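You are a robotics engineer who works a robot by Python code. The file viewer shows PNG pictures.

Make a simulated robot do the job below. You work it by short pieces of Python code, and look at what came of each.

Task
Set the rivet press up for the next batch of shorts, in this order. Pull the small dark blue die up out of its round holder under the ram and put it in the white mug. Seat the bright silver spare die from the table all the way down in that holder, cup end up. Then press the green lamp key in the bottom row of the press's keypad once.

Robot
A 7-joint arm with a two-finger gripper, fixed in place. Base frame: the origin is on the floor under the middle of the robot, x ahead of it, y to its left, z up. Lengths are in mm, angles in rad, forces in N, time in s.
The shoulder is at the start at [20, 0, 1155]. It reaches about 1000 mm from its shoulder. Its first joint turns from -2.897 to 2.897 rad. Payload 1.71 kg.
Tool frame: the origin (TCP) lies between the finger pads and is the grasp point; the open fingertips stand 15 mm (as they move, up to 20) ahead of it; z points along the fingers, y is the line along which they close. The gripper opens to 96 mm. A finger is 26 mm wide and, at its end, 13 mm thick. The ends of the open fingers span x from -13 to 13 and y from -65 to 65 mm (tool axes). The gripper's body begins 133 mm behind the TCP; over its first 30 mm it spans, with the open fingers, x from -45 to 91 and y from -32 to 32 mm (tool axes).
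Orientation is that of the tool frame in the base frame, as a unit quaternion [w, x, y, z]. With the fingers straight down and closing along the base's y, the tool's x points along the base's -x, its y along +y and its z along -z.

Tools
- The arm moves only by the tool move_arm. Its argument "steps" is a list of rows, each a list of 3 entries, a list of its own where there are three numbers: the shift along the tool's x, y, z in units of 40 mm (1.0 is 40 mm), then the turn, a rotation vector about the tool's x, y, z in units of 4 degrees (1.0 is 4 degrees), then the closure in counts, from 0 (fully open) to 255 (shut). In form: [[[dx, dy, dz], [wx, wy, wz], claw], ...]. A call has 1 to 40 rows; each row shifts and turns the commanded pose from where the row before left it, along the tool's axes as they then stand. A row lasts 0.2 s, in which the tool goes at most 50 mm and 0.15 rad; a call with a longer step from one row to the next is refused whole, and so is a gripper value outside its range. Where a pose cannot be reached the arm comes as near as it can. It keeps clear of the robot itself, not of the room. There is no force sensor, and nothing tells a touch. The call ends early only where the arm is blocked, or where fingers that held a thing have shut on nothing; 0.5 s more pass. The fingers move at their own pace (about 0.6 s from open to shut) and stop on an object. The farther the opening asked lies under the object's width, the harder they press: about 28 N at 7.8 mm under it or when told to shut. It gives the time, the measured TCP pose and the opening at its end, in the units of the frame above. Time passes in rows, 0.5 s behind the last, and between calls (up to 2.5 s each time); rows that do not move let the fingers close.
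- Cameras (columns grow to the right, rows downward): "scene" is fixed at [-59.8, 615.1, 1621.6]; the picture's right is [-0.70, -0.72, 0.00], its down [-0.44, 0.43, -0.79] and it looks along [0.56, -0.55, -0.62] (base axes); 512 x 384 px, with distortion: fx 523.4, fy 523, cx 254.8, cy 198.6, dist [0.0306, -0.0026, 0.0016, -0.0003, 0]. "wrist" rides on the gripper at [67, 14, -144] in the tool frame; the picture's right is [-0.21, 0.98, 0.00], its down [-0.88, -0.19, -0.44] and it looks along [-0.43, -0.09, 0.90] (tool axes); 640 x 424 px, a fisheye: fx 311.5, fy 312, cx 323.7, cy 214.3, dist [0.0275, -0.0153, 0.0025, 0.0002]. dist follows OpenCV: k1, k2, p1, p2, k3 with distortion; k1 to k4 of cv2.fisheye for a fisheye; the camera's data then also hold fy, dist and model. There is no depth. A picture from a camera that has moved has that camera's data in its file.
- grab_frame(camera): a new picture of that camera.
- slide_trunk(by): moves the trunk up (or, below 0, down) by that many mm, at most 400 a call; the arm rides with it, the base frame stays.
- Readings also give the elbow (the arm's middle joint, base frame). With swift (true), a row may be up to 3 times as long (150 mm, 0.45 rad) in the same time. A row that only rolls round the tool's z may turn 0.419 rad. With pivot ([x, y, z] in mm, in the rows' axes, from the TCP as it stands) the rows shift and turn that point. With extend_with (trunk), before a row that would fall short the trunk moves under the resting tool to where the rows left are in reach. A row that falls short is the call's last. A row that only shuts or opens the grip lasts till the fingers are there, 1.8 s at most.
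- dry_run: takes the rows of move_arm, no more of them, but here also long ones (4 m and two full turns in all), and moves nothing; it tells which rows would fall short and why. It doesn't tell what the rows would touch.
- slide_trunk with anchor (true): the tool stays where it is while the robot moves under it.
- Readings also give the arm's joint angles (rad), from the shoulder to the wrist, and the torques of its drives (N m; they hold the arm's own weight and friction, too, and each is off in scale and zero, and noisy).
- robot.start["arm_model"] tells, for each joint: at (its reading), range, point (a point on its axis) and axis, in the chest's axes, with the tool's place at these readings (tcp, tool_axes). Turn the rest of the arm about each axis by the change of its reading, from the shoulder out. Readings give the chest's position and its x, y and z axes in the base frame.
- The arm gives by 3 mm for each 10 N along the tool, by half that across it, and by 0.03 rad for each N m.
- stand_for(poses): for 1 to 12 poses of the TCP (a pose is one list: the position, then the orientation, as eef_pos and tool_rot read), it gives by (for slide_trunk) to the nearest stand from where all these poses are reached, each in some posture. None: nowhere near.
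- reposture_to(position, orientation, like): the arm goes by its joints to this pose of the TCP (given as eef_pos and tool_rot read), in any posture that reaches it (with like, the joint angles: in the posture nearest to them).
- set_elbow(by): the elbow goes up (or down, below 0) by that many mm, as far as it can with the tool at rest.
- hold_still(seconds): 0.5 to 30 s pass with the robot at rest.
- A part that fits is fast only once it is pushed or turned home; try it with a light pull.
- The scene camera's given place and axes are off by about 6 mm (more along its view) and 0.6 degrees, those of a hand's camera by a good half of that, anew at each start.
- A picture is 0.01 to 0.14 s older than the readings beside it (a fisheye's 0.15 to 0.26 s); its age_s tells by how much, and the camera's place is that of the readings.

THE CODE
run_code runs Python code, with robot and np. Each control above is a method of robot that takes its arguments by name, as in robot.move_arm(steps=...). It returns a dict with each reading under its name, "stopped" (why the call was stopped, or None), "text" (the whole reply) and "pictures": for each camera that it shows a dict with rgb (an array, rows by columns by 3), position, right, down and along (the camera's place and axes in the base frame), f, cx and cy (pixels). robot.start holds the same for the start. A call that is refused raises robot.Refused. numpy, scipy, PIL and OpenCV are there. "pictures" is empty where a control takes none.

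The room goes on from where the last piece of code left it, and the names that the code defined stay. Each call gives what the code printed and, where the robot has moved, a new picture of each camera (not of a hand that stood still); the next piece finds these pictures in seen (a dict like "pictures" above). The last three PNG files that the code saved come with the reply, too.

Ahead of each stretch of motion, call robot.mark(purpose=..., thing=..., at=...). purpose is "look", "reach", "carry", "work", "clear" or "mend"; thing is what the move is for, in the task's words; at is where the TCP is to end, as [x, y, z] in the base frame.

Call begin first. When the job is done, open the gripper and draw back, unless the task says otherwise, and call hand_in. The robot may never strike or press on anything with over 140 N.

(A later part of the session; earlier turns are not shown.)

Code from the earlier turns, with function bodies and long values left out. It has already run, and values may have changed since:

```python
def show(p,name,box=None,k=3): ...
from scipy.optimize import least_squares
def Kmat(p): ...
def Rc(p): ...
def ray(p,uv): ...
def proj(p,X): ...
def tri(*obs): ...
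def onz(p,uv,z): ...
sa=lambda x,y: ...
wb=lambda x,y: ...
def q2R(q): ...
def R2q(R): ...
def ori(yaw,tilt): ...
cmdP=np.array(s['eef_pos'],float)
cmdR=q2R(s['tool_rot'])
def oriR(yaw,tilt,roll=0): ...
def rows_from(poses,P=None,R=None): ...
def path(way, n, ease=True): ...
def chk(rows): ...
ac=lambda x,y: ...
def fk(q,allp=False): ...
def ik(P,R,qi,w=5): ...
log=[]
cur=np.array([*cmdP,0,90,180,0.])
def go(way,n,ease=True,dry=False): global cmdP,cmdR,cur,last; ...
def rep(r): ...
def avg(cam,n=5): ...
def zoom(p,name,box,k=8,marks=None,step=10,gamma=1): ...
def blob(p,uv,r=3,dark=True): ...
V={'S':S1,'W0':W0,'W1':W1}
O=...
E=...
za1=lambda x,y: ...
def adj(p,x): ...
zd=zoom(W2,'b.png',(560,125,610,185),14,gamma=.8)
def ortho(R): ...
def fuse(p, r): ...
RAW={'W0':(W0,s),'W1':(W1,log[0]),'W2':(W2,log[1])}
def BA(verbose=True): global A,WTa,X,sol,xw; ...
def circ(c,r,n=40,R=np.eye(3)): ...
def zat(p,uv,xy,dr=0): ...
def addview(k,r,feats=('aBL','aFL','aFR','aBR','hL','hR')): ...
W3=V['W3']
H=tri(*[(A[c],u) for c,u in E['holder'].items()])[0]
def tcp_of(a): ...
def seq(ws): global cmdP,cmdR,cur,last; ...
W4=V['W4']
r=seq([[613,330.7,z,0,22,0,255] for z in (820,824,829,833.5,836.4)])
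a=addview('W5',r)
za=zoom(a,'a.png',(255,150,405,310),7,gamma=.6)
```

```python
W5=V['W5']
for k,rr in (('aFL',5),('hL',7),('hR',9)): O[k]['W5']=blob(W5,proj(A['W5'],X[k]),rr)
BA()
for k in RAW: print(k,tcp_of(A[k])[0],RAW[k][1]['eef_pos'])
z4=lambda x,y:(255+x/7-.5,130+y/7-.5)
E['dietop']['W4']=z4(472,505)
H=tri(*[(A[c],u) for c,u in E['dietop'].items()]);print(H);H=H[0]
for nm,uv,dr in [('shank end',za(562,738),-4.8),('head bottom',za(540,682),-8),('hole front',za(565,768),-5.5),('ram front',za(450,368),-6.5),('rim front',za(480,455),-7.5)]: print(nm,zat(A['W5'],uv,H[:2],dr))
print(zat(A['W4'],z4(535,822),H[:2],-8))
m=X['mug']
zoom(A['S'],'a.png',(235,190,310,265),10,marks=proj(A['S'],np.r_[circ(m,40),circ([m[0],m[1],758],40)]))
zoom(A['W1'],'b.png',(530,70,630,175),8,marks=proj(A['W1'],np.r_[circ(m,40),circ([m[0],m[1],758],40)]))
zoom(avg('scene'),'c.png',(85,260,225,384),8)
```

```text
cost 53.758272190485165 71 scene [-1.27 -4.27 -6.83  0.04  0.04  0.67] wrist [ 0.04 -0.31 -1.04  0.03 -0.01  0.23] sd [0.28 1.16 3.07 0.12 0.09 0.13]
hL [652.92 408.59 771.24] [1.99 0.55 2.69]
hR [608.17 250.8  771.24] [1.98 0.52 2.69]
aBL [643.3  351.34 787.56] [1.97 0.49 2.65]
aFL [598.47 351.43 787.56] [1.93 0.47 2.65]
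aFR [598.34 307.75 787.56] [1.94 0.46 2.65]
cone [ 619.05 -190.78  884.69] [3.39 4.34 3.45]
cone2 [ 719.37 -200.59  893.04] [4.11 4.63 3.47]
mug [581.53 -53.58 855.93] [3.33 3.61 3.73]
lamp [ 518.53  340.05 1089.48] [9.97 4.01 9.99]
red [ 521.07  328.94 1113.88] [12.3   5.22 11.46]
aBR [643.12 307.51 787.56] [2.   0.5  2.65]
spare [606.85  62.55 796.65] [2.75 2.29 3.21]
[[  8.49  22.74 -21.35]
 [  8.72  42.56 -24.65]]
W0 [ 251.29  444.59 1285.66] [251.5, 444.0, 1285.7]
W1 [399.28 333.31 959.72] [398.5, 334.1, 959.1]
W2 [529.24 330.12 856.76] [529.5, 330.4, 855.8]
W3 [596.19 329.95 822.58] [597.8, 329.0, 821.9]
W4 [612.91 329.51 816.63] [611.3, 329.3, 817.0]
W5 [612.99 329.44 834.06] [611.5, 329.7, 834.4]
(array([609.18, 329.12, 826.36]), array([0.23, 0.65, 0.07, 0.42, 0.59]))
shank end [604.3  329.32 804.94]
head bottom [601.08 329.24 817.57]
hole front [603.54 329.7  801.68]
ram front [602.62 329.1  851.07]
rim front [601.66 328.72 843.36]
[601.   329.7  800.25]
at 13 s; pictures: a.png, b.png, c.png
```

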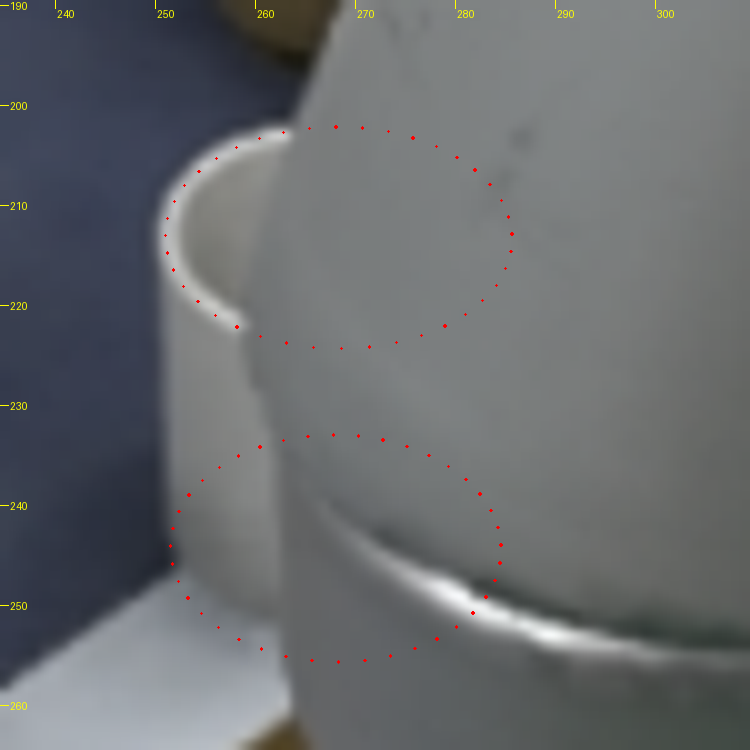

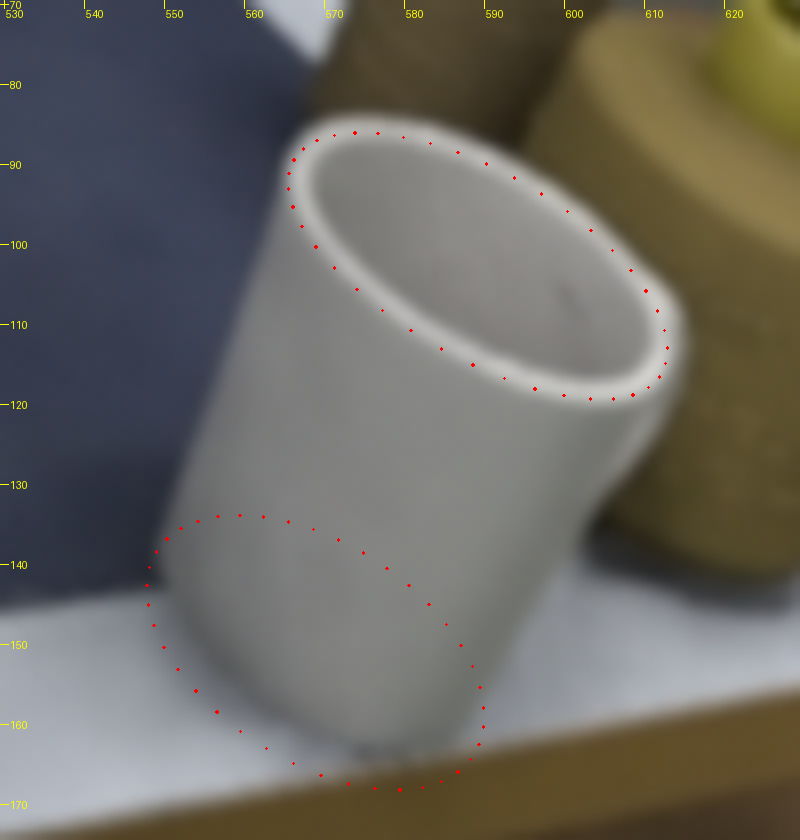

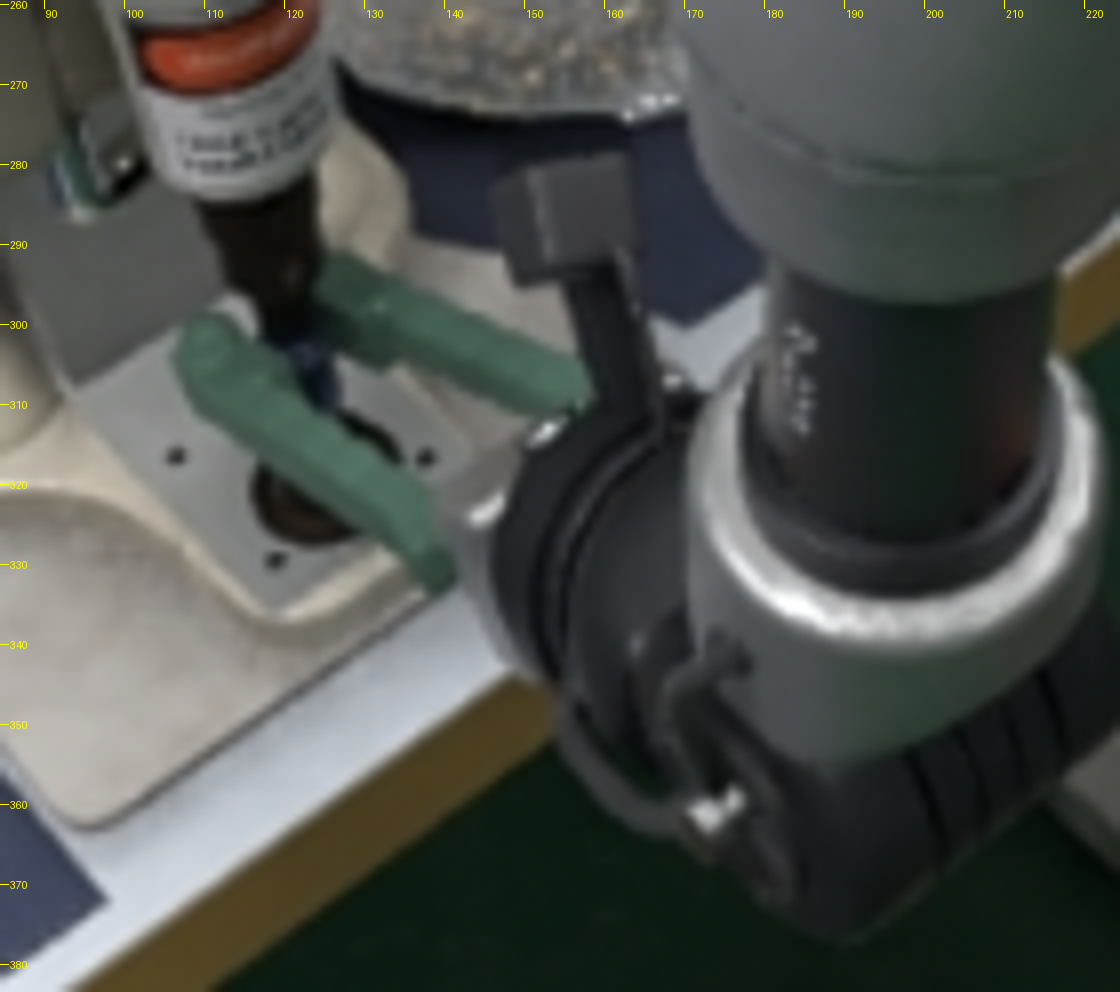

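```python
for uv in [(268,215),(245,270),(225,330),(205,385),(383,215),(405,260),(440,340),(455,380)]:
    o,d=ray(WTa,uv);print(uv,o+d*(5-o[0])/d[0])
way=[[585,330,839,0,22,0,255],[535,290,860,-5,28,0,255],[530,130,905,-10,55,0,255],[580,-45,915,-10,85,0,255]]
q=np.array(last['joint angles'])
ps=path([cur]+way,18)
print(chk(rows_from(ps)))
ps2=path([way[-1],[584,-53,797,-10,88,0,255]],3)+path([[584,-53,797,-10,88,0,255],[584,-53,890,-10,88,0,255],[550,60,880,-20,50,0,255],[560,80,815,-22,22,0,255],[607,62,790,-22,22,0,255]],12)+path([[607,62,790,-22,22,0,255],[560,100,840,-22,22,0,255],[540,330,840,0,22,0,255],[613,330,837,0,22,0,255]],7)
for p,R,g in ps+ps2:
    q,e=ik(p-[14,0,-9],R,q);print(p,q,round(e,1))
print(robot.dry_run(steps=rows_from(ps+ps2))['text'])
```

```text
(268, 215) [  5.   -27.92  -3.61]
(245, 270) [  5.   -29.85 -50.06]
(225, 330) [  5.   -29.84 -81.4 ]
(205, 385) [   5.    -30.78 -101.84]
(383, 215) [  5.    27.08 -26.86]
(405, 260) [  5.    28.77 -61.1 ]
(440, 340) [  5.    30.11 -96.59]
(455, 380) [   5.     30.29 -108.84]
(np.float64(30.64995664551194), np.float64(0.08426066669244146))
[598.98 330.52 837.26] [-0.91  1.19 -0.15  1.84 -2.28  1.01  0.01] 0.0
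[573.89 327.55 841.32] [-0.94  1.16 -0.14  1.91 -2.26  1.04  0.03] 0.0
[548.97 311.96 850.  ] [-0.95  1.11 -0.12  2.   -2.21  1.03  0.04] 0.0
[535.19 291.36 859.44] [-0.94  1.05 -0.11  2.07 -2.19  1.    0.04] 0.0
[533.5  270.6  867.69] [-0.9   0.99 -0.11  2.12 -2.21  0.94  0.03] 0.0
[532.22 246.5  876.48] [-0.85  0.92 -0.11  2.17 -2.24  0.86  0.02] 0.0
[531.26 220.09 885.17] [-0.79  0.85 -0.12  2.22 -2.29  0.77  0.  ] 0.0
[530.59 192.41 893.12] [-0.72  0.79 -0.12  2.25 -2.33  0.66 -0.02] 0.0
[530.18 164.51 899.67] [-0.64  0.73 -0.14  2.27 -2.38  0.54 -0.05] 0.0
[530.01 137.45 904.18] [-0.57  0.68 -0.15  2.27 -2.44  0.43 -0.08] 0.0
[530.75 111.65 906.72] [-0.49  0.65 -0.16  2.26 -2.49  0.31 -0.12] 0.0
[534.16  85.95 908.95] [-0.42  0.63 -0.18  2.23 -2.53  0.18 -0.16] 0.0
[539.93  60.25 910.92] [-0.37  0.63 -0.22  2.18 -2.56  0.04 -0.2 ] 0.0
[547.69  34.57 912.57] [-0.32  0.64 -0.26  2.11 -2.6  -0.11 -0.22] 0.0
[557.02   8.89 913.84] [-0.28  0.67 -0.3   2.02 -2.64 -0.26 -0.24] 0.0
[567.54 -16.78 914.67] [-0.23  0.7  -0.33  1.92 -2.68 -0.42 -0.25] 0.0
[575.97 -36.02 914.97] [-0.19  0.74 -0.35  1.83 -2.7  -0.53 -0.26] 0.0
[580. -45. 915.] [-0.17  0.76 -0.35  1.78 -2.71 -0.58 -0.26] 0.0
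[581.33 -47.67 875.67] [-0.14  0.84 -0.32  1.76 -2.69 -0.54 -0.28] 0.0
[582.67 -50.33 836.33] [-0.11  0.92 -0.29  1.73 -2.67 -0.51 -0.3 ] 0.0
[584. -53. 797.] [-0.09  1.   -0.26  1.69 -2.66 -0.48 -0.31] 0.0
[584.   -53.   831.65] [-0.11  0.94 -0.29  1.7  -2.68 -0.53 -0.29] 0.0
[584.   -53.   885.41] [-0.14  0.84 -0.34  1.72 -2.71 -0.62 -0.27] 0.0
[581.9  -46.87 889.75] [-0.15  0.82 -0.34  1.75 -2.7  -0.58 -0.26] 0.0
[573.26 -21.12 888.5 ] [-0.21  0.76 -0.3   1.91 -2.64 -0.36 -0.23] 0.1
[562.07  13.65 886.26] [-0.27  0.71 -0.23  2.09 -2.57 -0.02 -0.17] 0.1
[552.87  45.23 883.12] [-0.36  0.73 -0.17  2.22 -2.52  0.33 -0.05] 0.1
[550.03  61.93 878.78] [-0.45  0.79 -0.14  2.28 -2.47  0.61  0.05] 0.1
[551.26  70.88 863.53] [-0.53  0.93 -0.13  2.29 -2.42  0.91  0.16] 0.1
[554.48  77.45 839.37] [-0.61  1.11 -0.14  2.24 -2.33  1.14  0.26] 0.1
[560.01  80.   814.97] [-0.64  1.23 -0.14  2.16 -2.28  1.23  0.29] 0.0
[587.69  69.9  798.12] [-0.6   1.27 -0.16  2.07 -2.32  1.19  0.27] 0.0
[607.  62. 790.] [-0.57  1.29 -0.18  2.02 -2.35  1.16  0.25] 0.0
[581.55  76.01 818.87] [-0.62  1.22 -0.16  2.12 -2.31  1.19  0.26] 0.0
[556.07 118.81 840.  ] [-0.7   1.15 -0.11  2.16 -2.2   1.2   0.21] 0.0
[547.23 201.35 840.  ] [-0.8   1.15 -0.06  2.1  -2.17  1.2   0.13] 0.0
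[541.87 288.16 840.  ] [-0.88  1.15 -0.03  2.02 -2.21  1.18  0.05] 0.0
[540.   329.96 840.  ] [-0.91  1.16 -0.03  1.98 -2.25  1.16  0.01] 0.0
[581.04 330.   838.3 ] [-0.86  1.17 -0.05  1.89 -2.29  1.09 -0.03] 0.0
[613. 330. 837.] [-0.83  1.19 -0.07  1.81 -2.31  1.04 -0.07] 0.0
every row is in reach
at 13 s; pictures: scene, wrist
```

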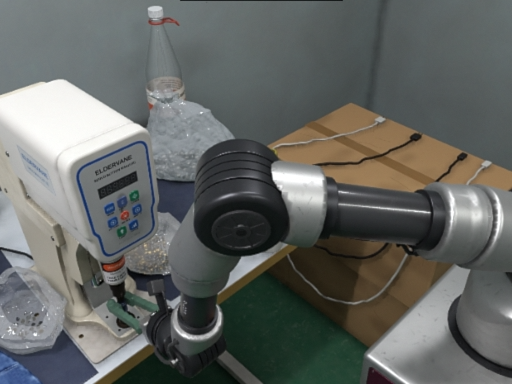

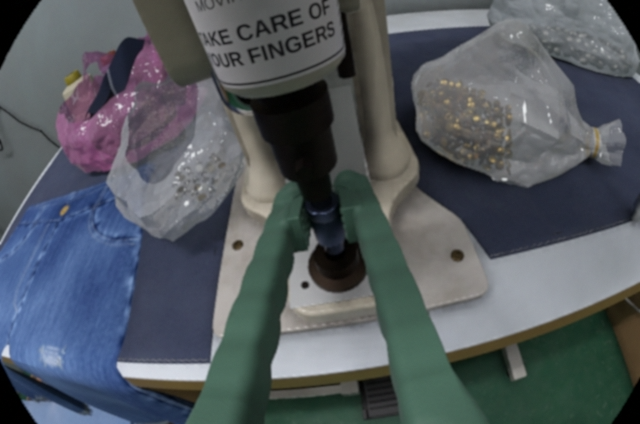

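```python
robot.mark(purpose='carry',thing='small dark blue die to the white mug',at=[583,-53,800])
way[-1]=[583,-52,900,-10,89,0,255];way[2]=[530,130,900,-10,55,0,255]
r=go(way,17)
a=addview('W6',r)
za=zoom(a,'a.png',(225,130,435,310),6,marks=proj(a,circ(X['mug'],40)))
u=proj(a,X['spare']).astype(int);print(u)
zb=zoom(a,'b.png',(u[0]-30,u[1]-30,u[0]+40,u[1]+40),12,marks=proj(a,X['spare']))
```

```text
[33.82  0.09] every row is in reach
stopped None t 16.6 pos [580.1, -52.6, 899.4] err [-2.9 -0.6 -0.6] rot err deg [ 0.18 -0.28  0.13] gap 13.2
[-0.269, 0.845, -0.536, 1.742, -2.498, -0.695, -0.442] [-0.37, -34.25, -4.73, -4.06, 0.26, -0.03, 0.04] [18.4, -0.1, 1155.0]
tcp from cam [581.67 -50.86 900.41] cmd [583. -52. 900.]
[194 181]
at 17 s; pictures: scene, wrist, a.png, b.png
```

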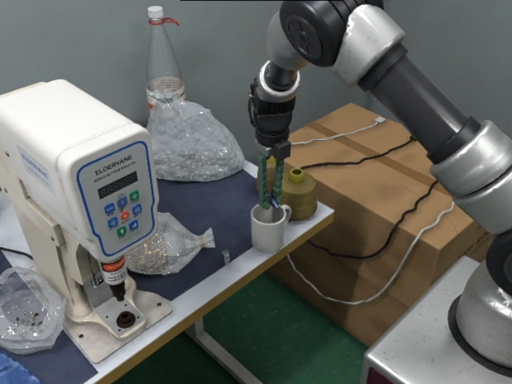

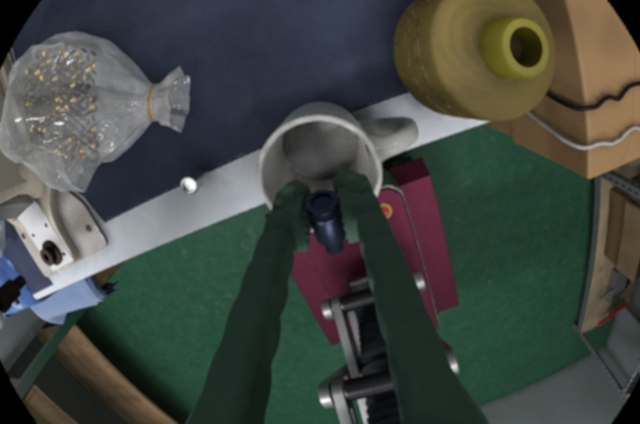

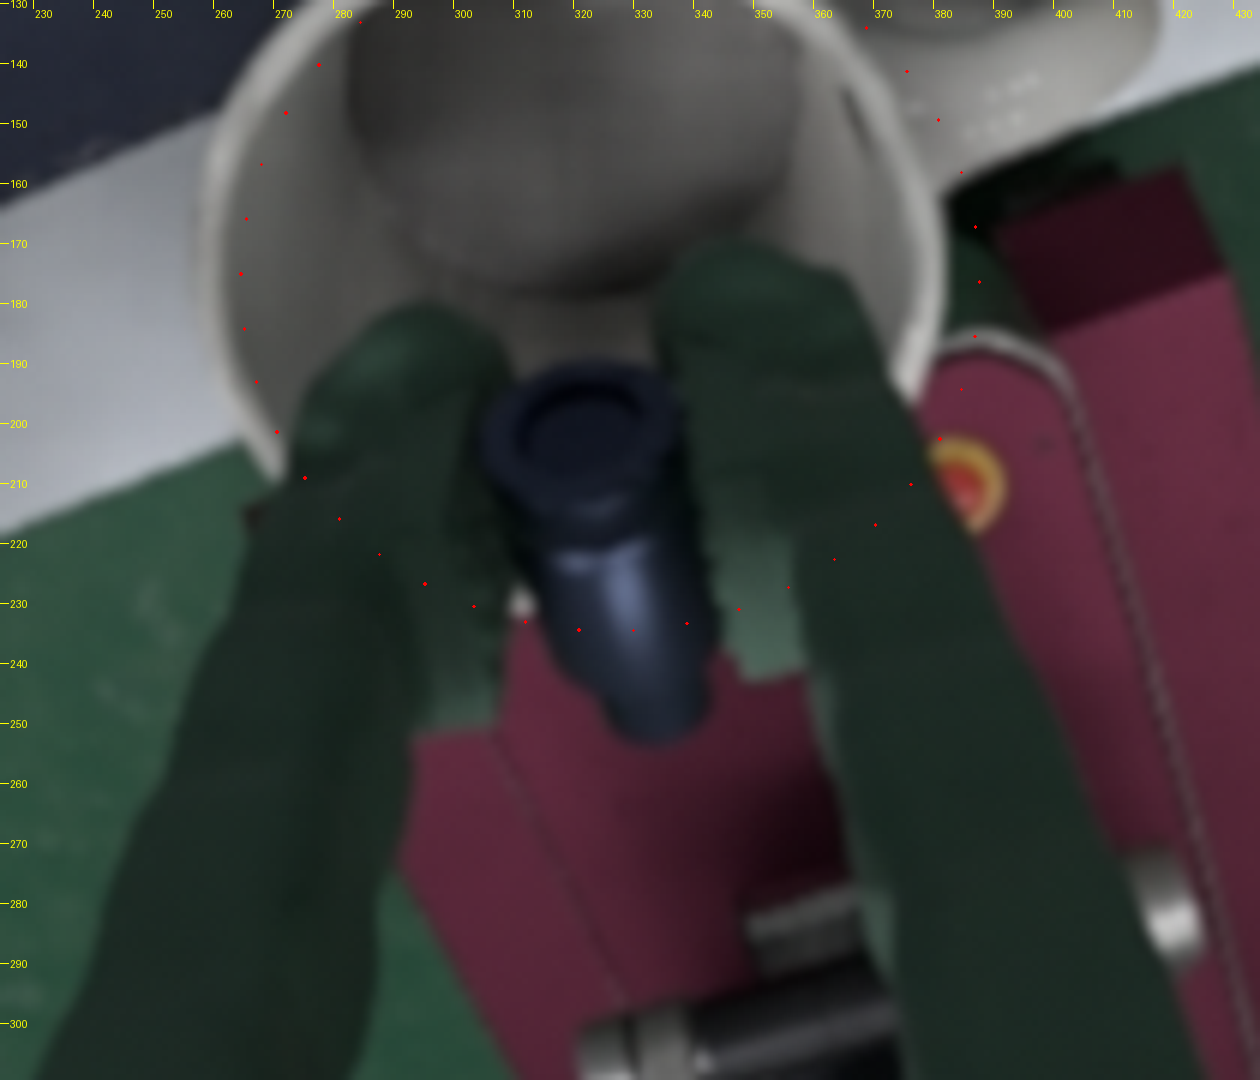

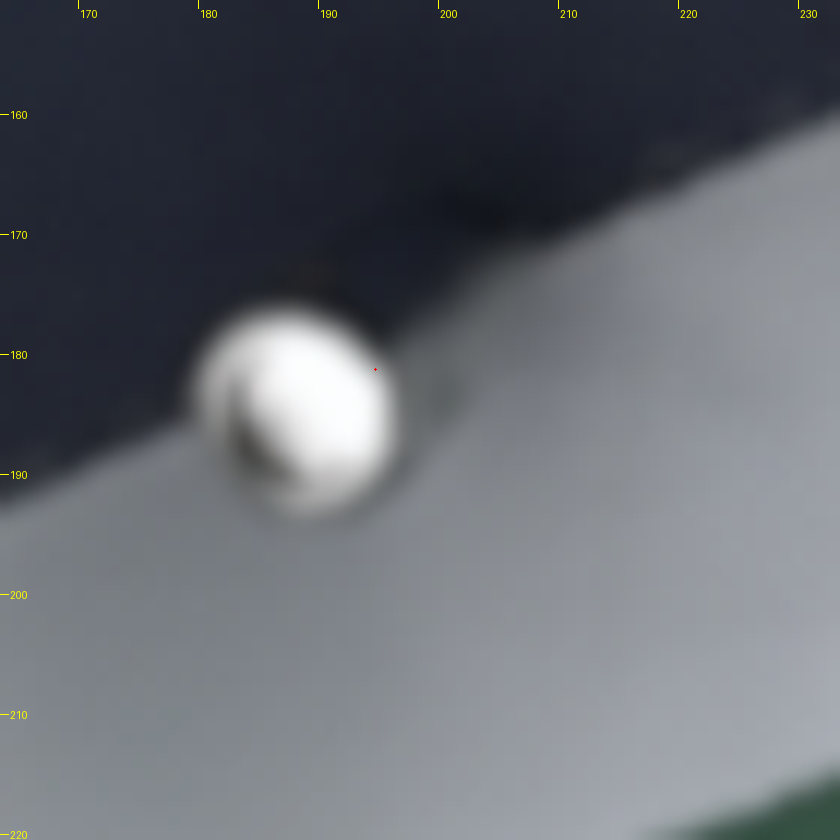

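```python
from scipy.ndimage import map_coordinates
W6=V['W6']
def rimfit(a,z):
    g=a['rgb'].astype(float).mean(2);pts=[]
    for t in np.radians(np.r_[150:235:5,300:318:5,350:375:5]):
        rr=np.arange(54,67,.1);u=320.3+rr*np.cos(t);v=175+rr*np.sin(t)*.96
        i=np.argmax(map_coordinates(g,[v,u],order=3));pts.append((u[i],v[i]))
    pts.append(za(521,603))
    for u in (305,315,325,335):
        vv=np.arange(112,126,.1);pts.append((u,vv[np.argmax(map_coordinates(g,[vv,u+0*vv],order=3))]))
    P=np.array([onz(a,p,z) for p in pts]);f=least_squares(lambda c:np.hypot(P[:,0]-c[0],P[:,1]-c[1])-c[2],[582,-53,38],loss='soft_l1',f_scale=.3);return f.x,np.std(f.fun)
c,e=rimfit(A['W6'],857);print(c,e)
O['mug']['W6']=proj(A['W6'],[c[0],c[1],857]);O['spare']['W6']=zb(295,410);O['cone']['W6']=(526,47)
BA()
print(rimfit(A['W6'],X['mug'][2]),tcp_of(A['W6'])[0],cmdP)
for z in (765,770,775): print([onz(A['W6'],p,z) for p in (za(347,90),za(803,90),za(580,298))])
zoom(A['W6'],'a.png',(470,5,570,95),8,marks=proj(A['W6'],X['cone']))
```

```text
[583.81 -48.82  39.68] 1.2738022365613801
cost 59.33511488886472 77 scene [-1.87 -3.11 -2.01  0.01 -0.07  0.63] wrist [-0.08 -0.12  3.39  0.01  0.03  0.17] sd [0.25 0.97 1.15 0.11 0.09 0.12]
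hL [655.59 409.08 767.72] [1.09 0.45 1.29]
hR [611.07 251.21 767.73] [0.9  0.41 1.29]
aBL [646.04 351.85 784.08] [1.07 0.37 1.28]
aFL [601.22 351.91 784.08] [0.98 0.34 1.28]
aFR [601.15 308.22 784.08] [0.96 0.33 1.29]
cone [ 623.65 -191.53  880.52] [1.   1.43 1.52]
cone2 [ 721.34 -197.92  890.76] [3.53 4.01 2.75]
mug [582.3  -48.93 855.4 ] [0.96 0.78 1.19]
lamp [ 520.38  340.52 1086.6 ] [10.01  3.98  9.94]
red [ 522.98  329.39 1110.88] [12.38  5.2  11.46]
aBR [645.95 308.   784.08] [1.07 0.37 1.29]
spare [605.39  67.73 797.71] [0.93 0.83 1.08]
[[  8.23  22.03 -21.34]
 [  8.45  41.22 -24.53]]
(array([582.41, -48.8 ,  39.19]), np.float64(1.25604559706532)) [580.72 -52.12 899.86] [583. -52. 900.]
[array([598.41, -18.16, 765.  ]), array([572.67, -82.02, 765.  ]), array([554.25, -38.27, 765.  ])]
[array([599.16, -19.22, 770.  ]), array([573.89, -81.93, 770.  ]), array([555.8 , -38.97, 770.  ])]
[array([599.91, -20.28, 775.  ]), array([575.1 , -81.84, 775.  ]), array([557.35, -39.67, 775.  ])]
at 17 s; pictures: a.png
```

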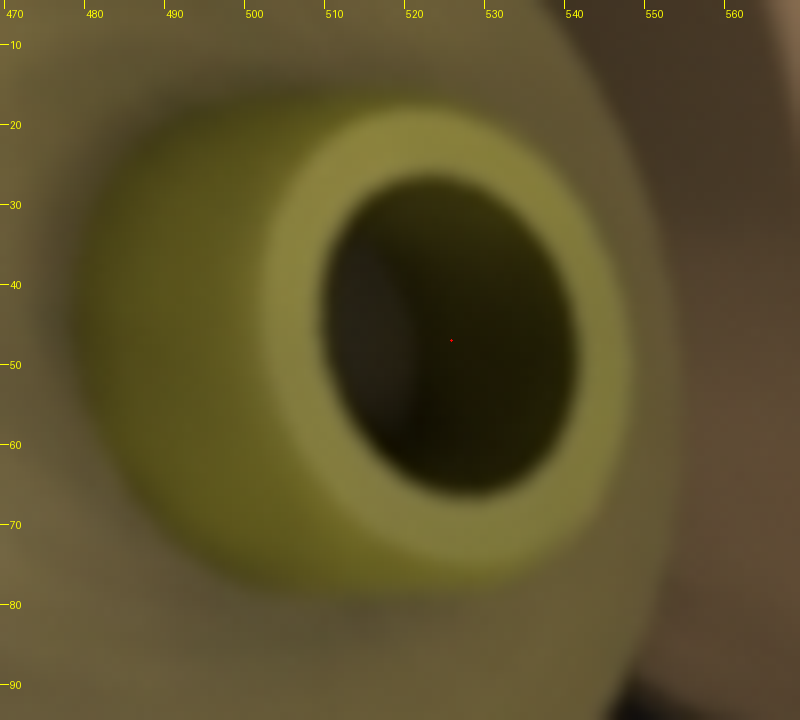

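```python
robot.mark(purpose='carry',thing='small dark blue die into the white mug',at=[584.5,-49,795])
r=seq([[585.5,-50,890,-10,89,0,255],[586,-49.2,870,-10,89,0,255],[586.2,-49.2,845,-10,89,0,255],[586.4,-49.2,820,-10,89,0,255],[586.6,-49.2,803,-10,89,0,255],[586.6,-49.2,795,-10,89,0,255]])
```

```text
[25.  0.] every row is in reach
stopped None t 18.2 pos [587.0, -51.5, 795.4] err [ 0.4 -2.3  0.4] rot err deg [-0.14  0.09  0.13] gap 13.2
[-0.202, 1.047, -0.431, 1.674, -2.393, -0.555, -0.506] [-0.46, -36.94, -5.25, -3.41, 0.12, -0.15, 0.09] [18.6, 0.0, 1155.0]
at 18 s; pictures: scene, wrist
```

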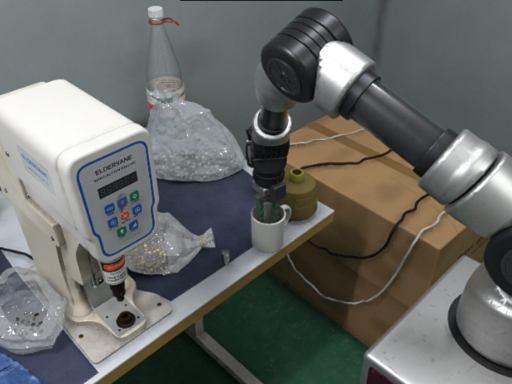

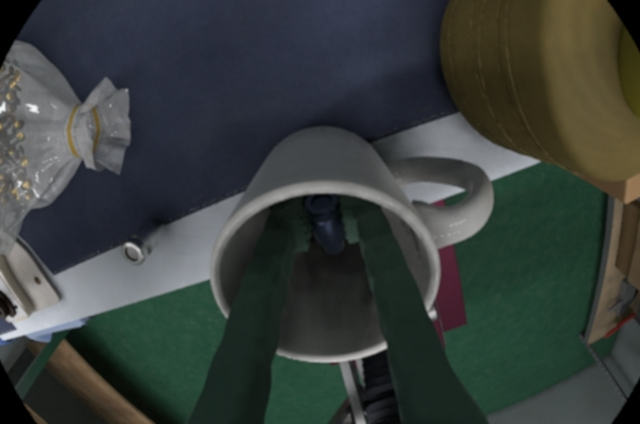

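```python
a=addview('W7',r)
P=np.array([onz(a,p,855.4) for p in [(214,270),(437,272),(325,187),(330,359),(240,216),(410,213)]]);f=least_squares(lambda c:np.hypot(P[:,0]-c[0],P[:,1]-c[1])-c[2],[582,-53,38]);print(f.x,f.fun,tcp_of(a)[0])
zb=zoom(a,'b.png',(110,205,190,280),12,marks=proj(a,[X['spare'],X['spare']-[0,0,37]]),gamma=.7)
```

```text
tcp from cam [586.99 -48.14 794.92] cmd [586.6 -49.2 795. ]
[584.7  -49.82  37.63] [ 0.61  0.48 -0.99 -0.49  0.08  0.31] [587.   -49.82 795.16]
at 18 s; pictures: b.png
```

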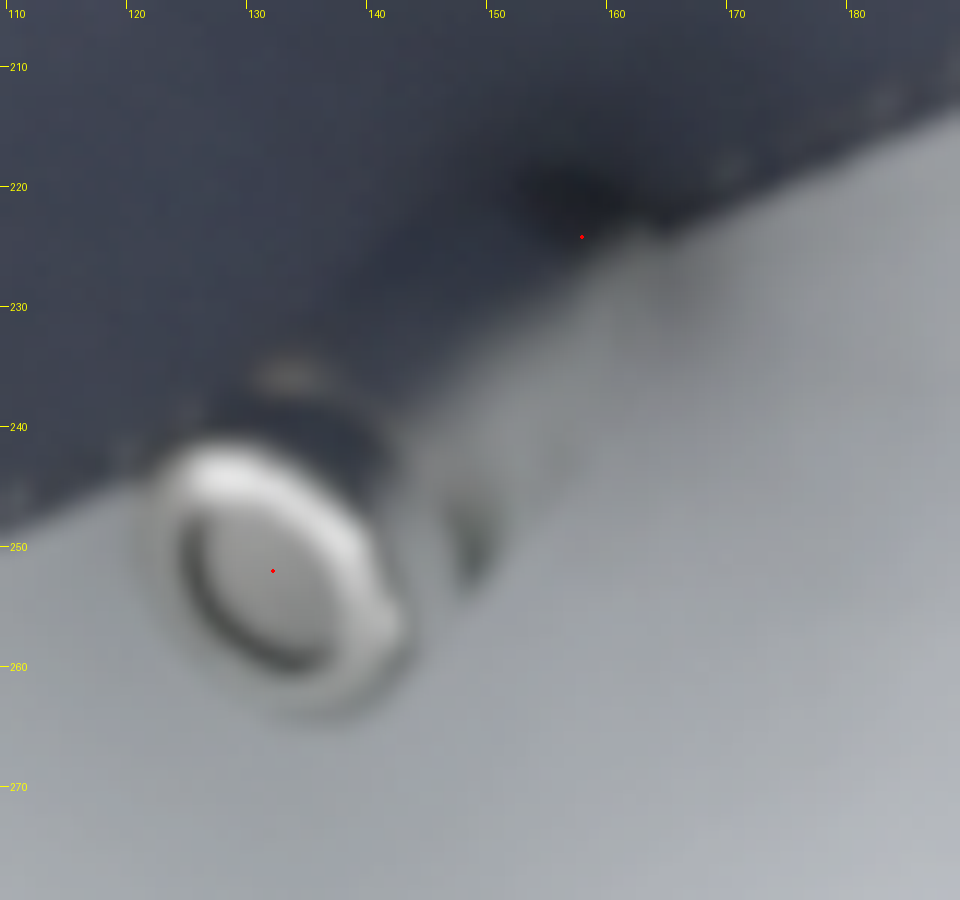

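```python
O['spare']['W7']=zb(272,578)
robot.mark(purpose='clear',thing='small dark blue die in the white mug',at=[585,-49,895])
r=seq([[586.6,-49.2,795,-10,89,0,201],[586.6,-49.2,795,-10,89,0,201],[586.2,-49.2,810,-10,89,0,201],[586,-49.2,840,-10,89,0,201],[586,-49.2,872,-10,89,0,201],[586,-49.2,895,-10,89,0,201]])
zoom(avg('wrist'),'a.png',(240,90,420,240),5,gamma=.7)
```

```text
[32.  0.] every row is in reach
stopped None t 20.5 pos [584.5, -51.2, 895.0] err [-1.5 -2.   0. ] rot err deg [-0.13  0.21  0.24] gap 19.5
[-0.269, 0.864, -0.534, 1.719, -2.505, -0.703, -0.426] [0.1, -33.55, -5.27, -4.38, 0.04, -0.19, 0.09] [18.7, 0.1, 1154.1]
at 20 s; pictures: scene, wrist, a.png
```

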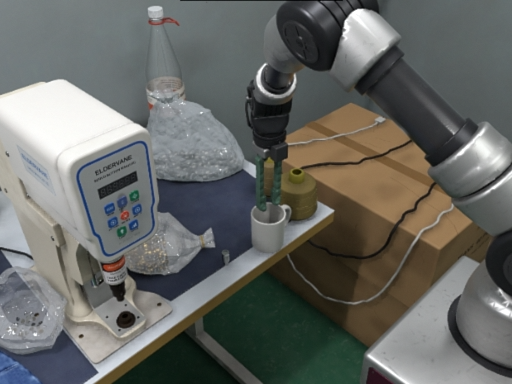

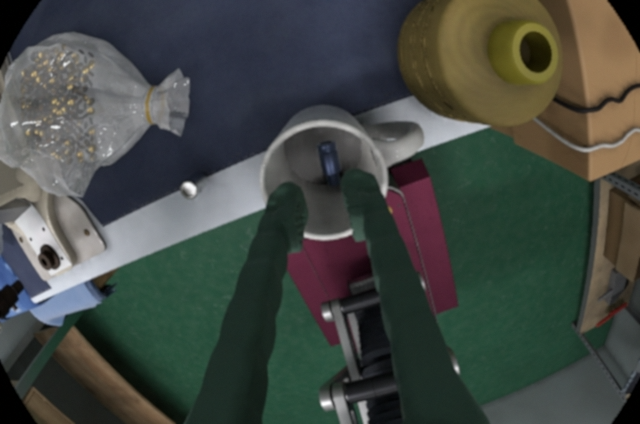

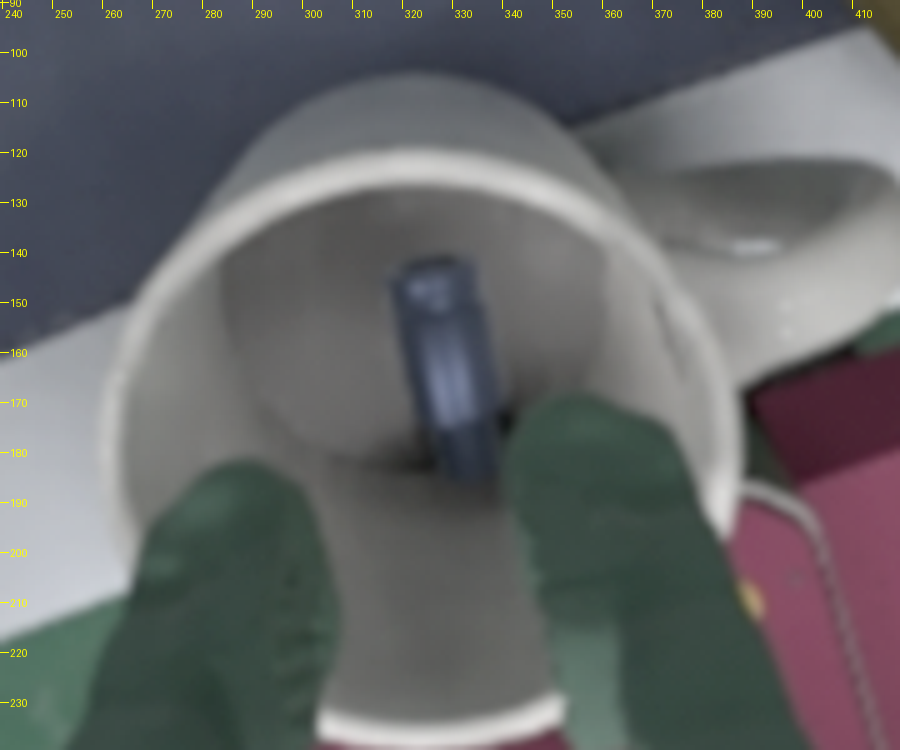

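```python
BA()
DT=tri(*[(A[c],u) for c,u in E['dietop'].items()]);print(DT);DT=DT[0]
P4,R4=tcp_of(A['W4']);print(P4,DT-P4)
sp=X['spare'];YW=-22
dirn=np.array([np.cos(np.radians(YW)),np.sin(np.radians(YW)),0])
G=sp-[0,0,8]
pre=G-32*dirn+[1,1,12]
robot.mark(purpose='reach',thing='bright silver spare die',at=G.tolist())
r=go([[570,20,888,-15,65,0,170],[562,78,850,-20,36,0,140],[*pre,YW,22,0,140]],13)
a=addview('W8',r)
za=zoom(a,'a.png',(255,130,405,280),7,marks=proj(a,np.r_[circ(sp,7.5),circ(sp-[0,0,25.5],8),circ(sp-[0,0,38],5)]),gamma=.8)
```

```text
cost 59.390079385460815 79 scene [-1.84 -3.11 -2.    0.01 -0.07  0.63] wrist [-0.08 -0.18  3.34  0.01  0.03  0.17] sd [0.25 0.96 1.   0.11 0.09 0.12]
hL [655.58 409.06 767.78] [1.04 0.44 1.21]
hR [611.07 251.19 767.79] [0.81 0.41 1.21]
aBL [646.03 351.83 784.14] [1.02 0.36 1.21]
aFL [601.21 351.9  784.14] [0.92 0.34 1.21]
aFR [601.14 308.21 784.14] [0.89 0.32 1.22]
cone [ 623.64 -191.48  880.59] [0.99 1.24 1.5 ]
cone2 [ 721.35 -197.93  890.81] [3.53 3.98 2.75]
mug [582.27 -48.9  855.49] [0.95 0.7  1.16]
lamp [ 520.29  340.53 1086.7 ] [10.01  3.98  9.93]
red [ 522.91  329.41 1110.96] [12.39  5.2  11.46]
aBR [645.94 307.98 784.14] [1.   0.37 1.22]
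spare [605.3   67.79 797.87] [0.87 0.73 0.98]
[[  8.24  22.05 -21.25]
 [  8.46  41.26 -24.45]]
(array([611.78, 329.62, 823.11]), array([0.25, 0.69, 0.08, 0.43, 0.61]))
[612.87 329.58 816.6 ] [-1.09  0.04  6.51]
[19.25  0.1 ] every row is in reach
stopped None t 23.5 pos [575.8, 80.8, 802.5] err [-0.83  0.02  0.63] rot err deg [ 0.02 -0.16  0.06] gap 43.4
[-0.335, 1.269, 0.155, 2.1, -2.375, 1.47, 0.058] [-0.34, -33.62, 1.69, 0.22, 0.08, 0.88, 0.08] [18.5, 0.0, 1154.2]
tcp from cam [576.8   81.1  803.03] cmd [576.63  80.78 801.87]
at 23 s; pictures: scene, wrist, a.png
```

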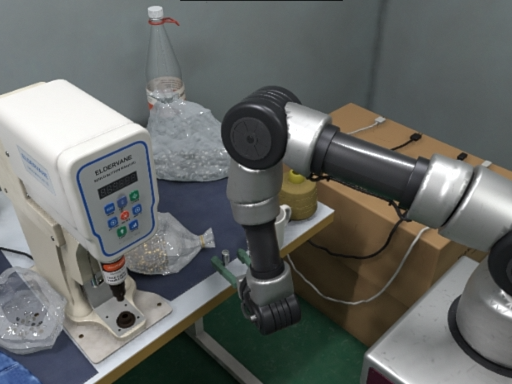

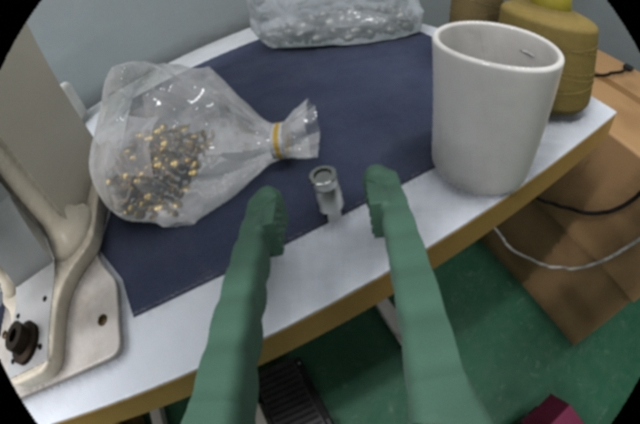

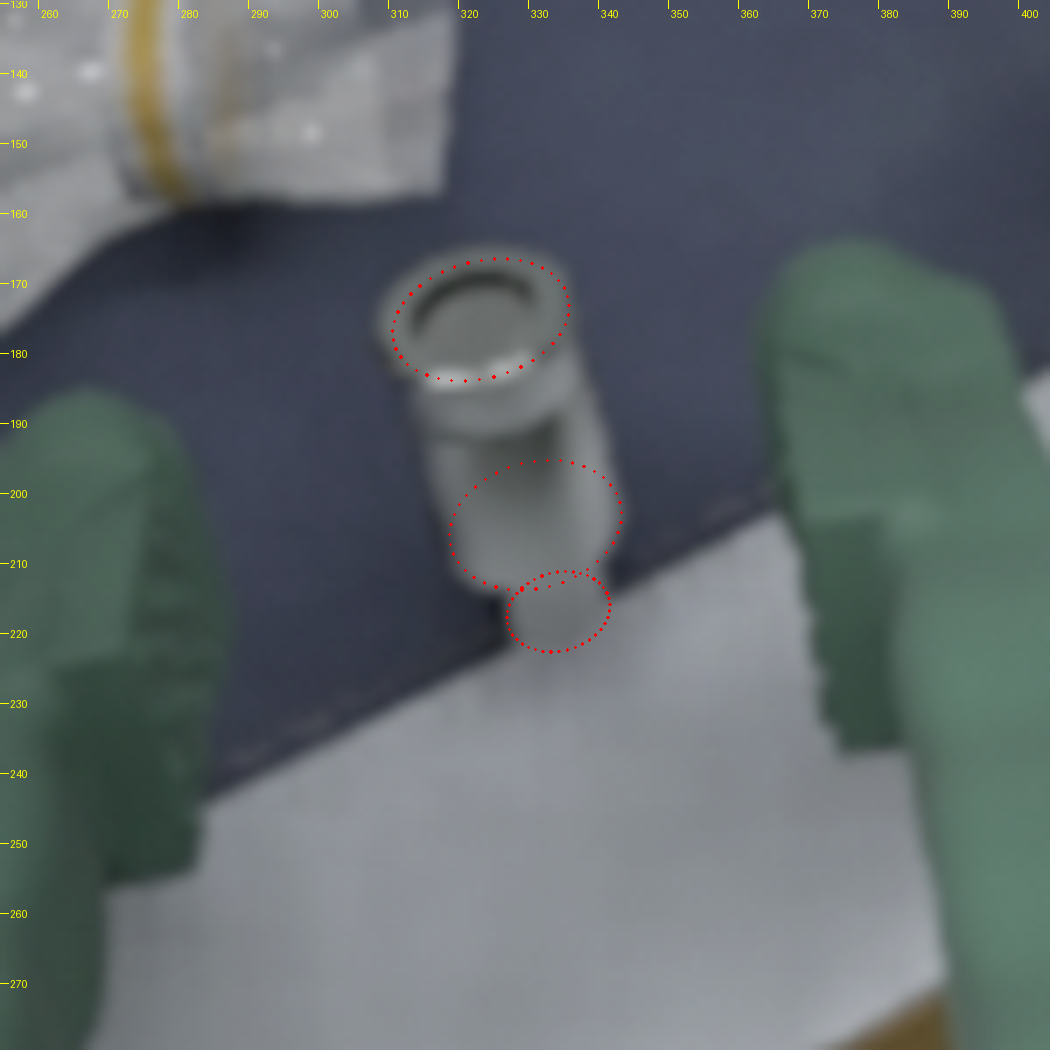

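```python
spo=onz(a,za(474,316),sp[2]);off=tcp_of(a)[0]-cmdP;print(spo,off)
G=spo-[0,0,6.8]+1.0*dirn-off
robot.mark(purpose='reach',thing='bright silver spare die',at=G.tolist())
p0=cmdP.copy()
r=seq([[*(p0+(G-p0)*t),YW,22,0,g] for t,g in [(.25,150),(.6,160),(.88,170),(1,180)]])
a=addview('W9',r)
REF=np.r_[circ(DT,8),circ(DT-[0,0,26],8),circ(DT-[0,0,38],5)];REFuv=proj(A['W4'],REF)
za=zoom(a,'a.png',(280,165,380,275),9,marks=REFuv,gamma=.8)
zb=zoom(W5,'b.png',(280,165,380,275),9,marks=REFuv,gamma=.7)
```

```text
[605.9   68.1  797.87] [-0.33  0.17  0.89]
[12.34  0.  ] every row is in reach
stopped None t 24.6 pos [606.5, 66.0, 790.0] err [-0.66 -1.56 -0.18] rot err deg [-0.06 -0.24  0.17] gap 27.9
[-0.305, 1.292, 0.12, 2.011, -2.419, 1.401, 0.024] [-0.16, -34.69, 1.09, -0.01, 0.08, 0.87, 0.06] [18.6, 0.0, 1154.2]
tcp from cam [608.08  68.43 790.64] cmd [607.16  67.56 790.18]
at 25 s; pictures: scene, wrist, a.png, b.png
```

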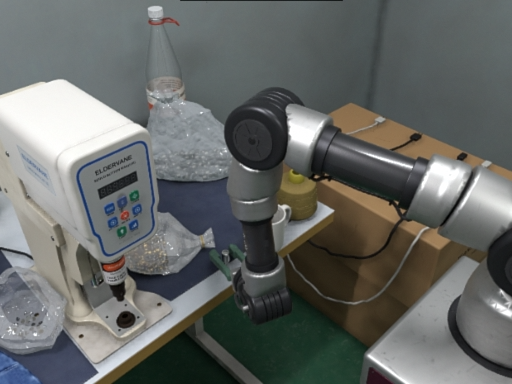

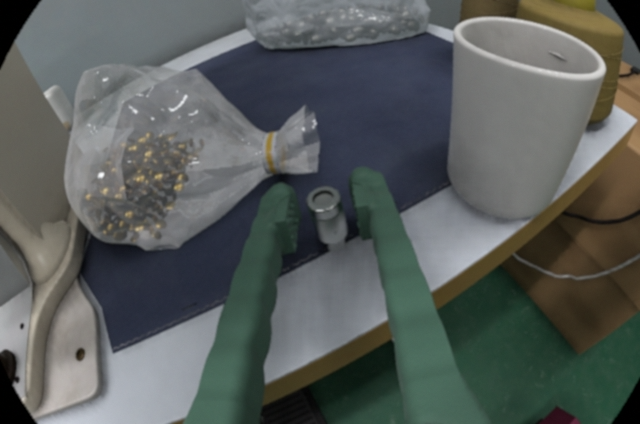

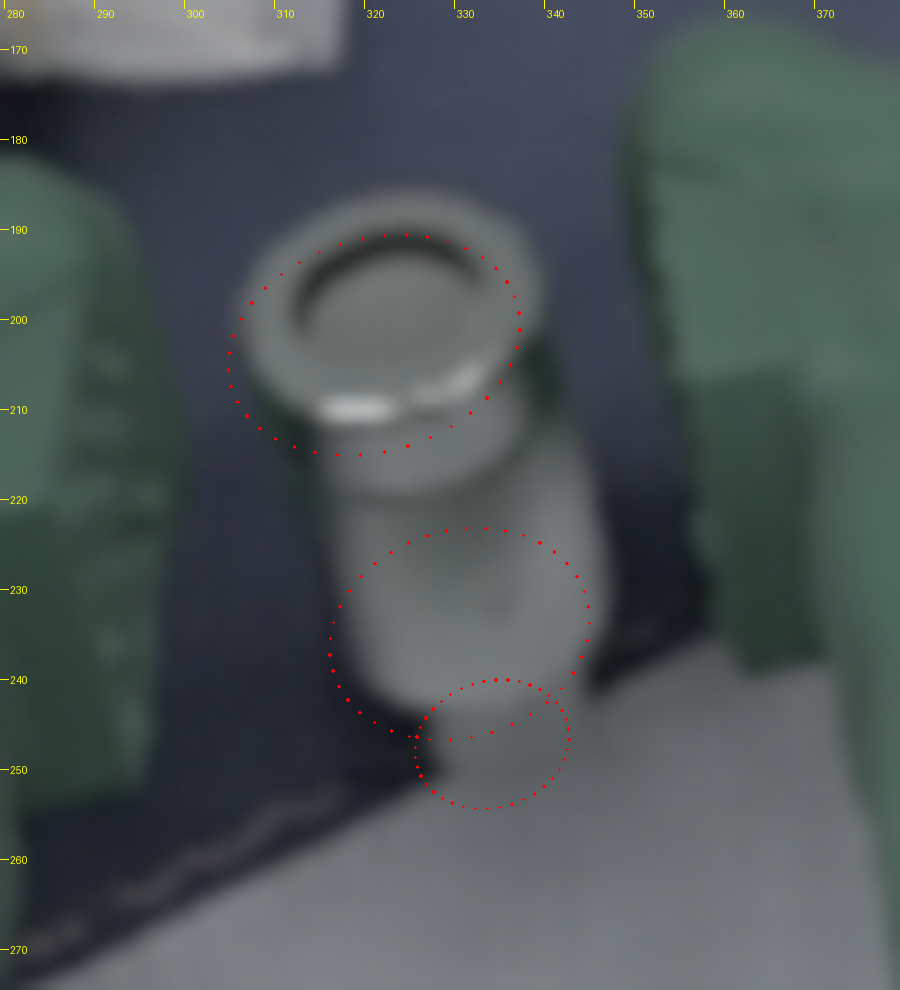

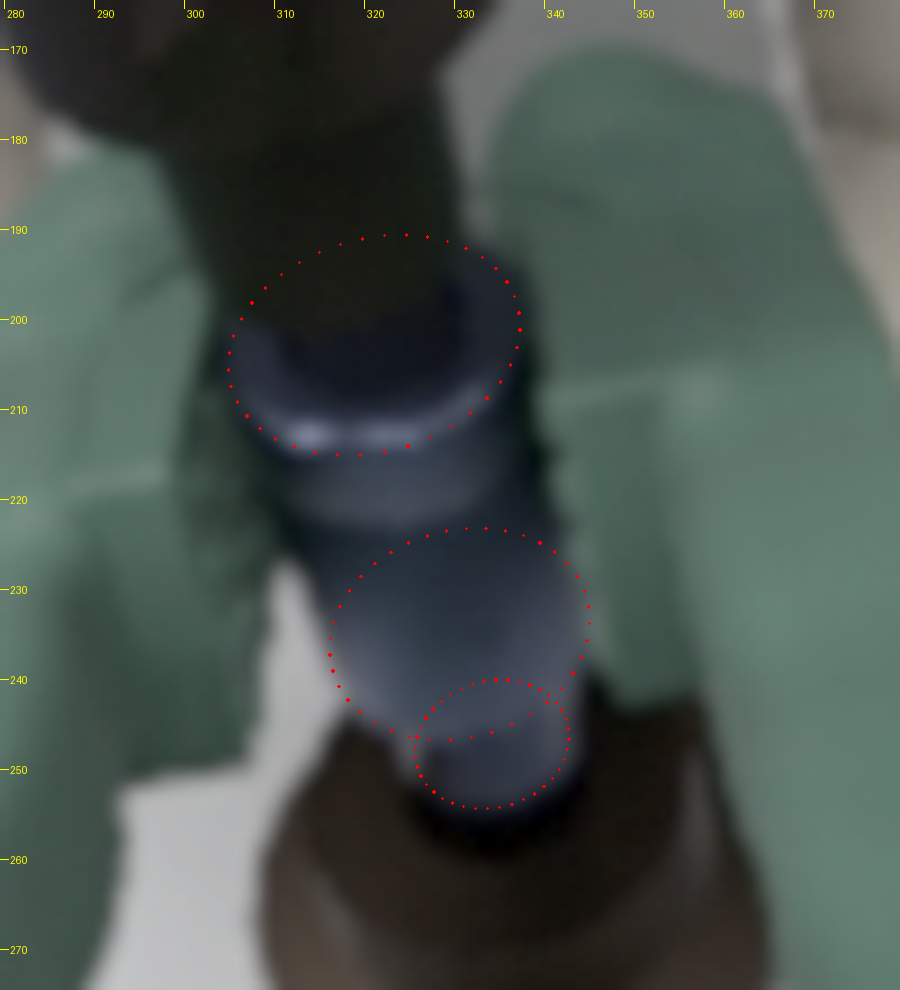

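```python
G2=cmdP+cmdR[:,1]*1.1+dirn*1.3+[0,0,.3]
robot.mark(purpose='reach',thing='bright silver spare die',at=G2.tolist())
r=seq([[*G2,YW,22,0,192],[*G2,YW,22,0,205],[*G2,YW,22,0,220],[*G2,YW,22,0,255]])
a=addview('W10',r)
za=zoom(a,'a.png',(280,165,380,275),9,marks=REFuv,gamma=.8)
```

```text
[1.73 0.  ] every row is in reach
stopped None t 25.7 pos [608.0, 65.9, 790.5] err [ 0.05 -0.15  0.02] rot err deg [-0.1  -0.14  0.25] gap 13.3
[-0.304, 1.288, 0.119, 2.014, -2.424, 1.4, 0.026] [-0.22, -34.41, 1.05, -0.23, 0.15, 1.07, 0.07] [18.6, 0.1, 1154.2]
tcp from cam [608.08  67.94 791.05] cmd [607.95  66.05 790.48]
at 26 s; pictures: scene, wrist, a.png
```

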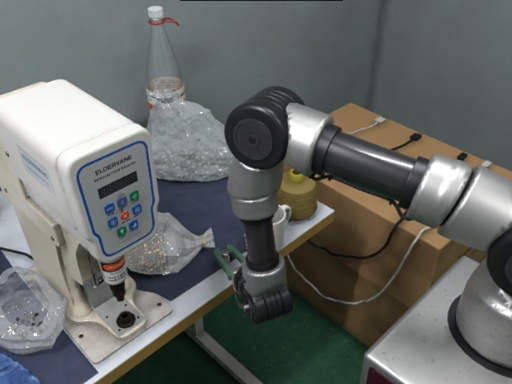

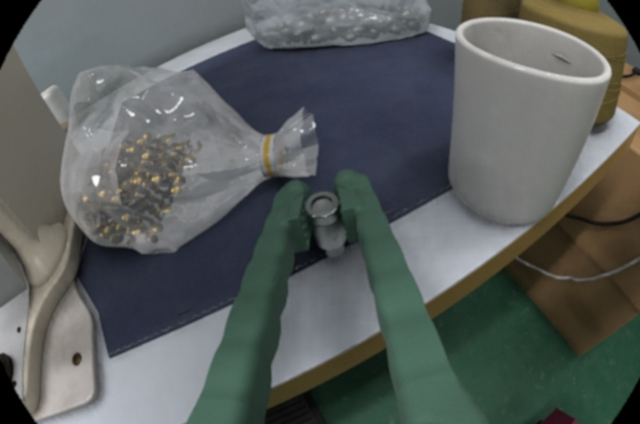

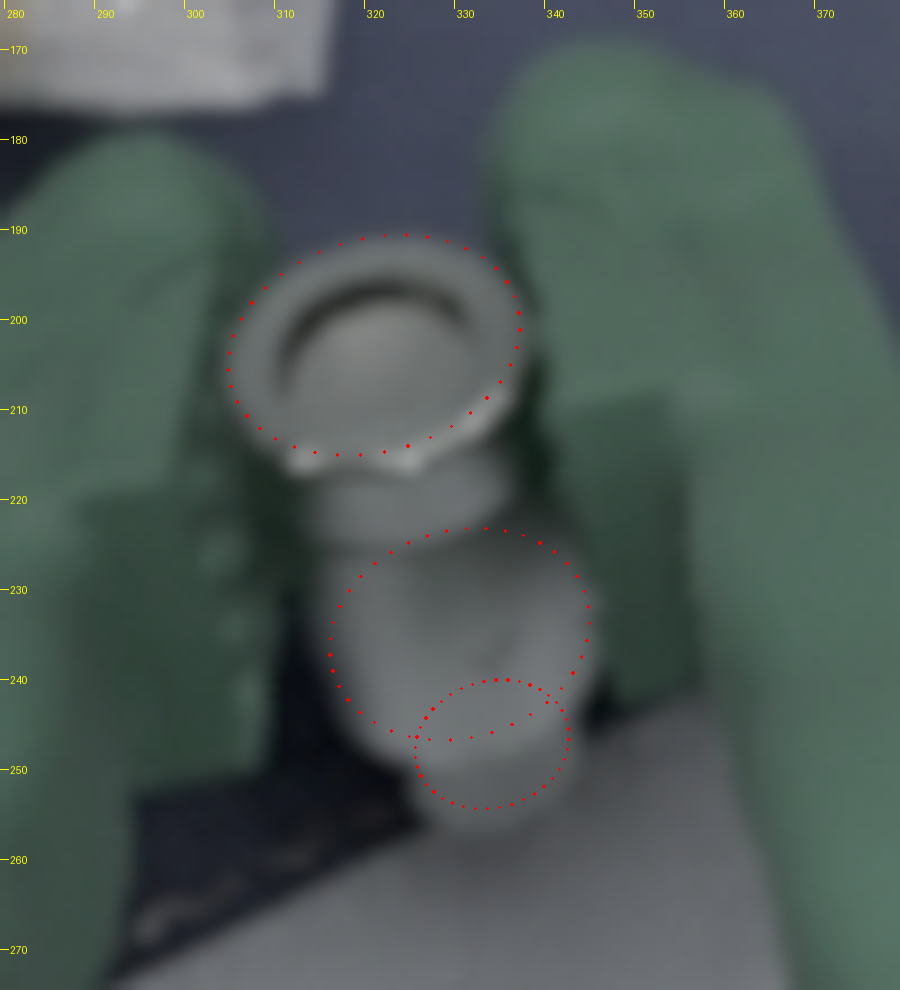

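```python
robot.mark(purpose='carry',thing='bright silver spare die to the holder',at=[612,329.5,836])
r=go([[604,69,815,-21,22,0,255],[568,170,838,-13,22,0,255],[562,290,838,-3,22,0,255],[578,327,838,0,22,0,255],[597,330.3,837.5,0,22,0,255]],13)
a=addview('W11',r)
za=zoom(a,'a.png',(260,150,400,290),7,marks=np.r_[REFuv,proj(a,[X[k] for k in ('aFL','aFR')])],gamma=.6)
```

```text
[32.3   0.04] every row is in reach
stopped None t 28.9 pos [594.8, 329.8, 839.7] err [-2.2 -0.5  2.2] rot err deg [-0.22 -0.08  0.13] gap 13.3
[-0.599, 1.201, 0.248, 1.861, -2.382, 1.288, -0.25] [-0.3, -37.43, 3.15, -2.08, -0.2, 0.98, 0.03] [18.6, 0.2, 1154.0]
tcp from cam [596.38 330.5  839.28] cmd [597.  330.3 837.5]
at 29 s; pictures: scene, wrist, a.png
```

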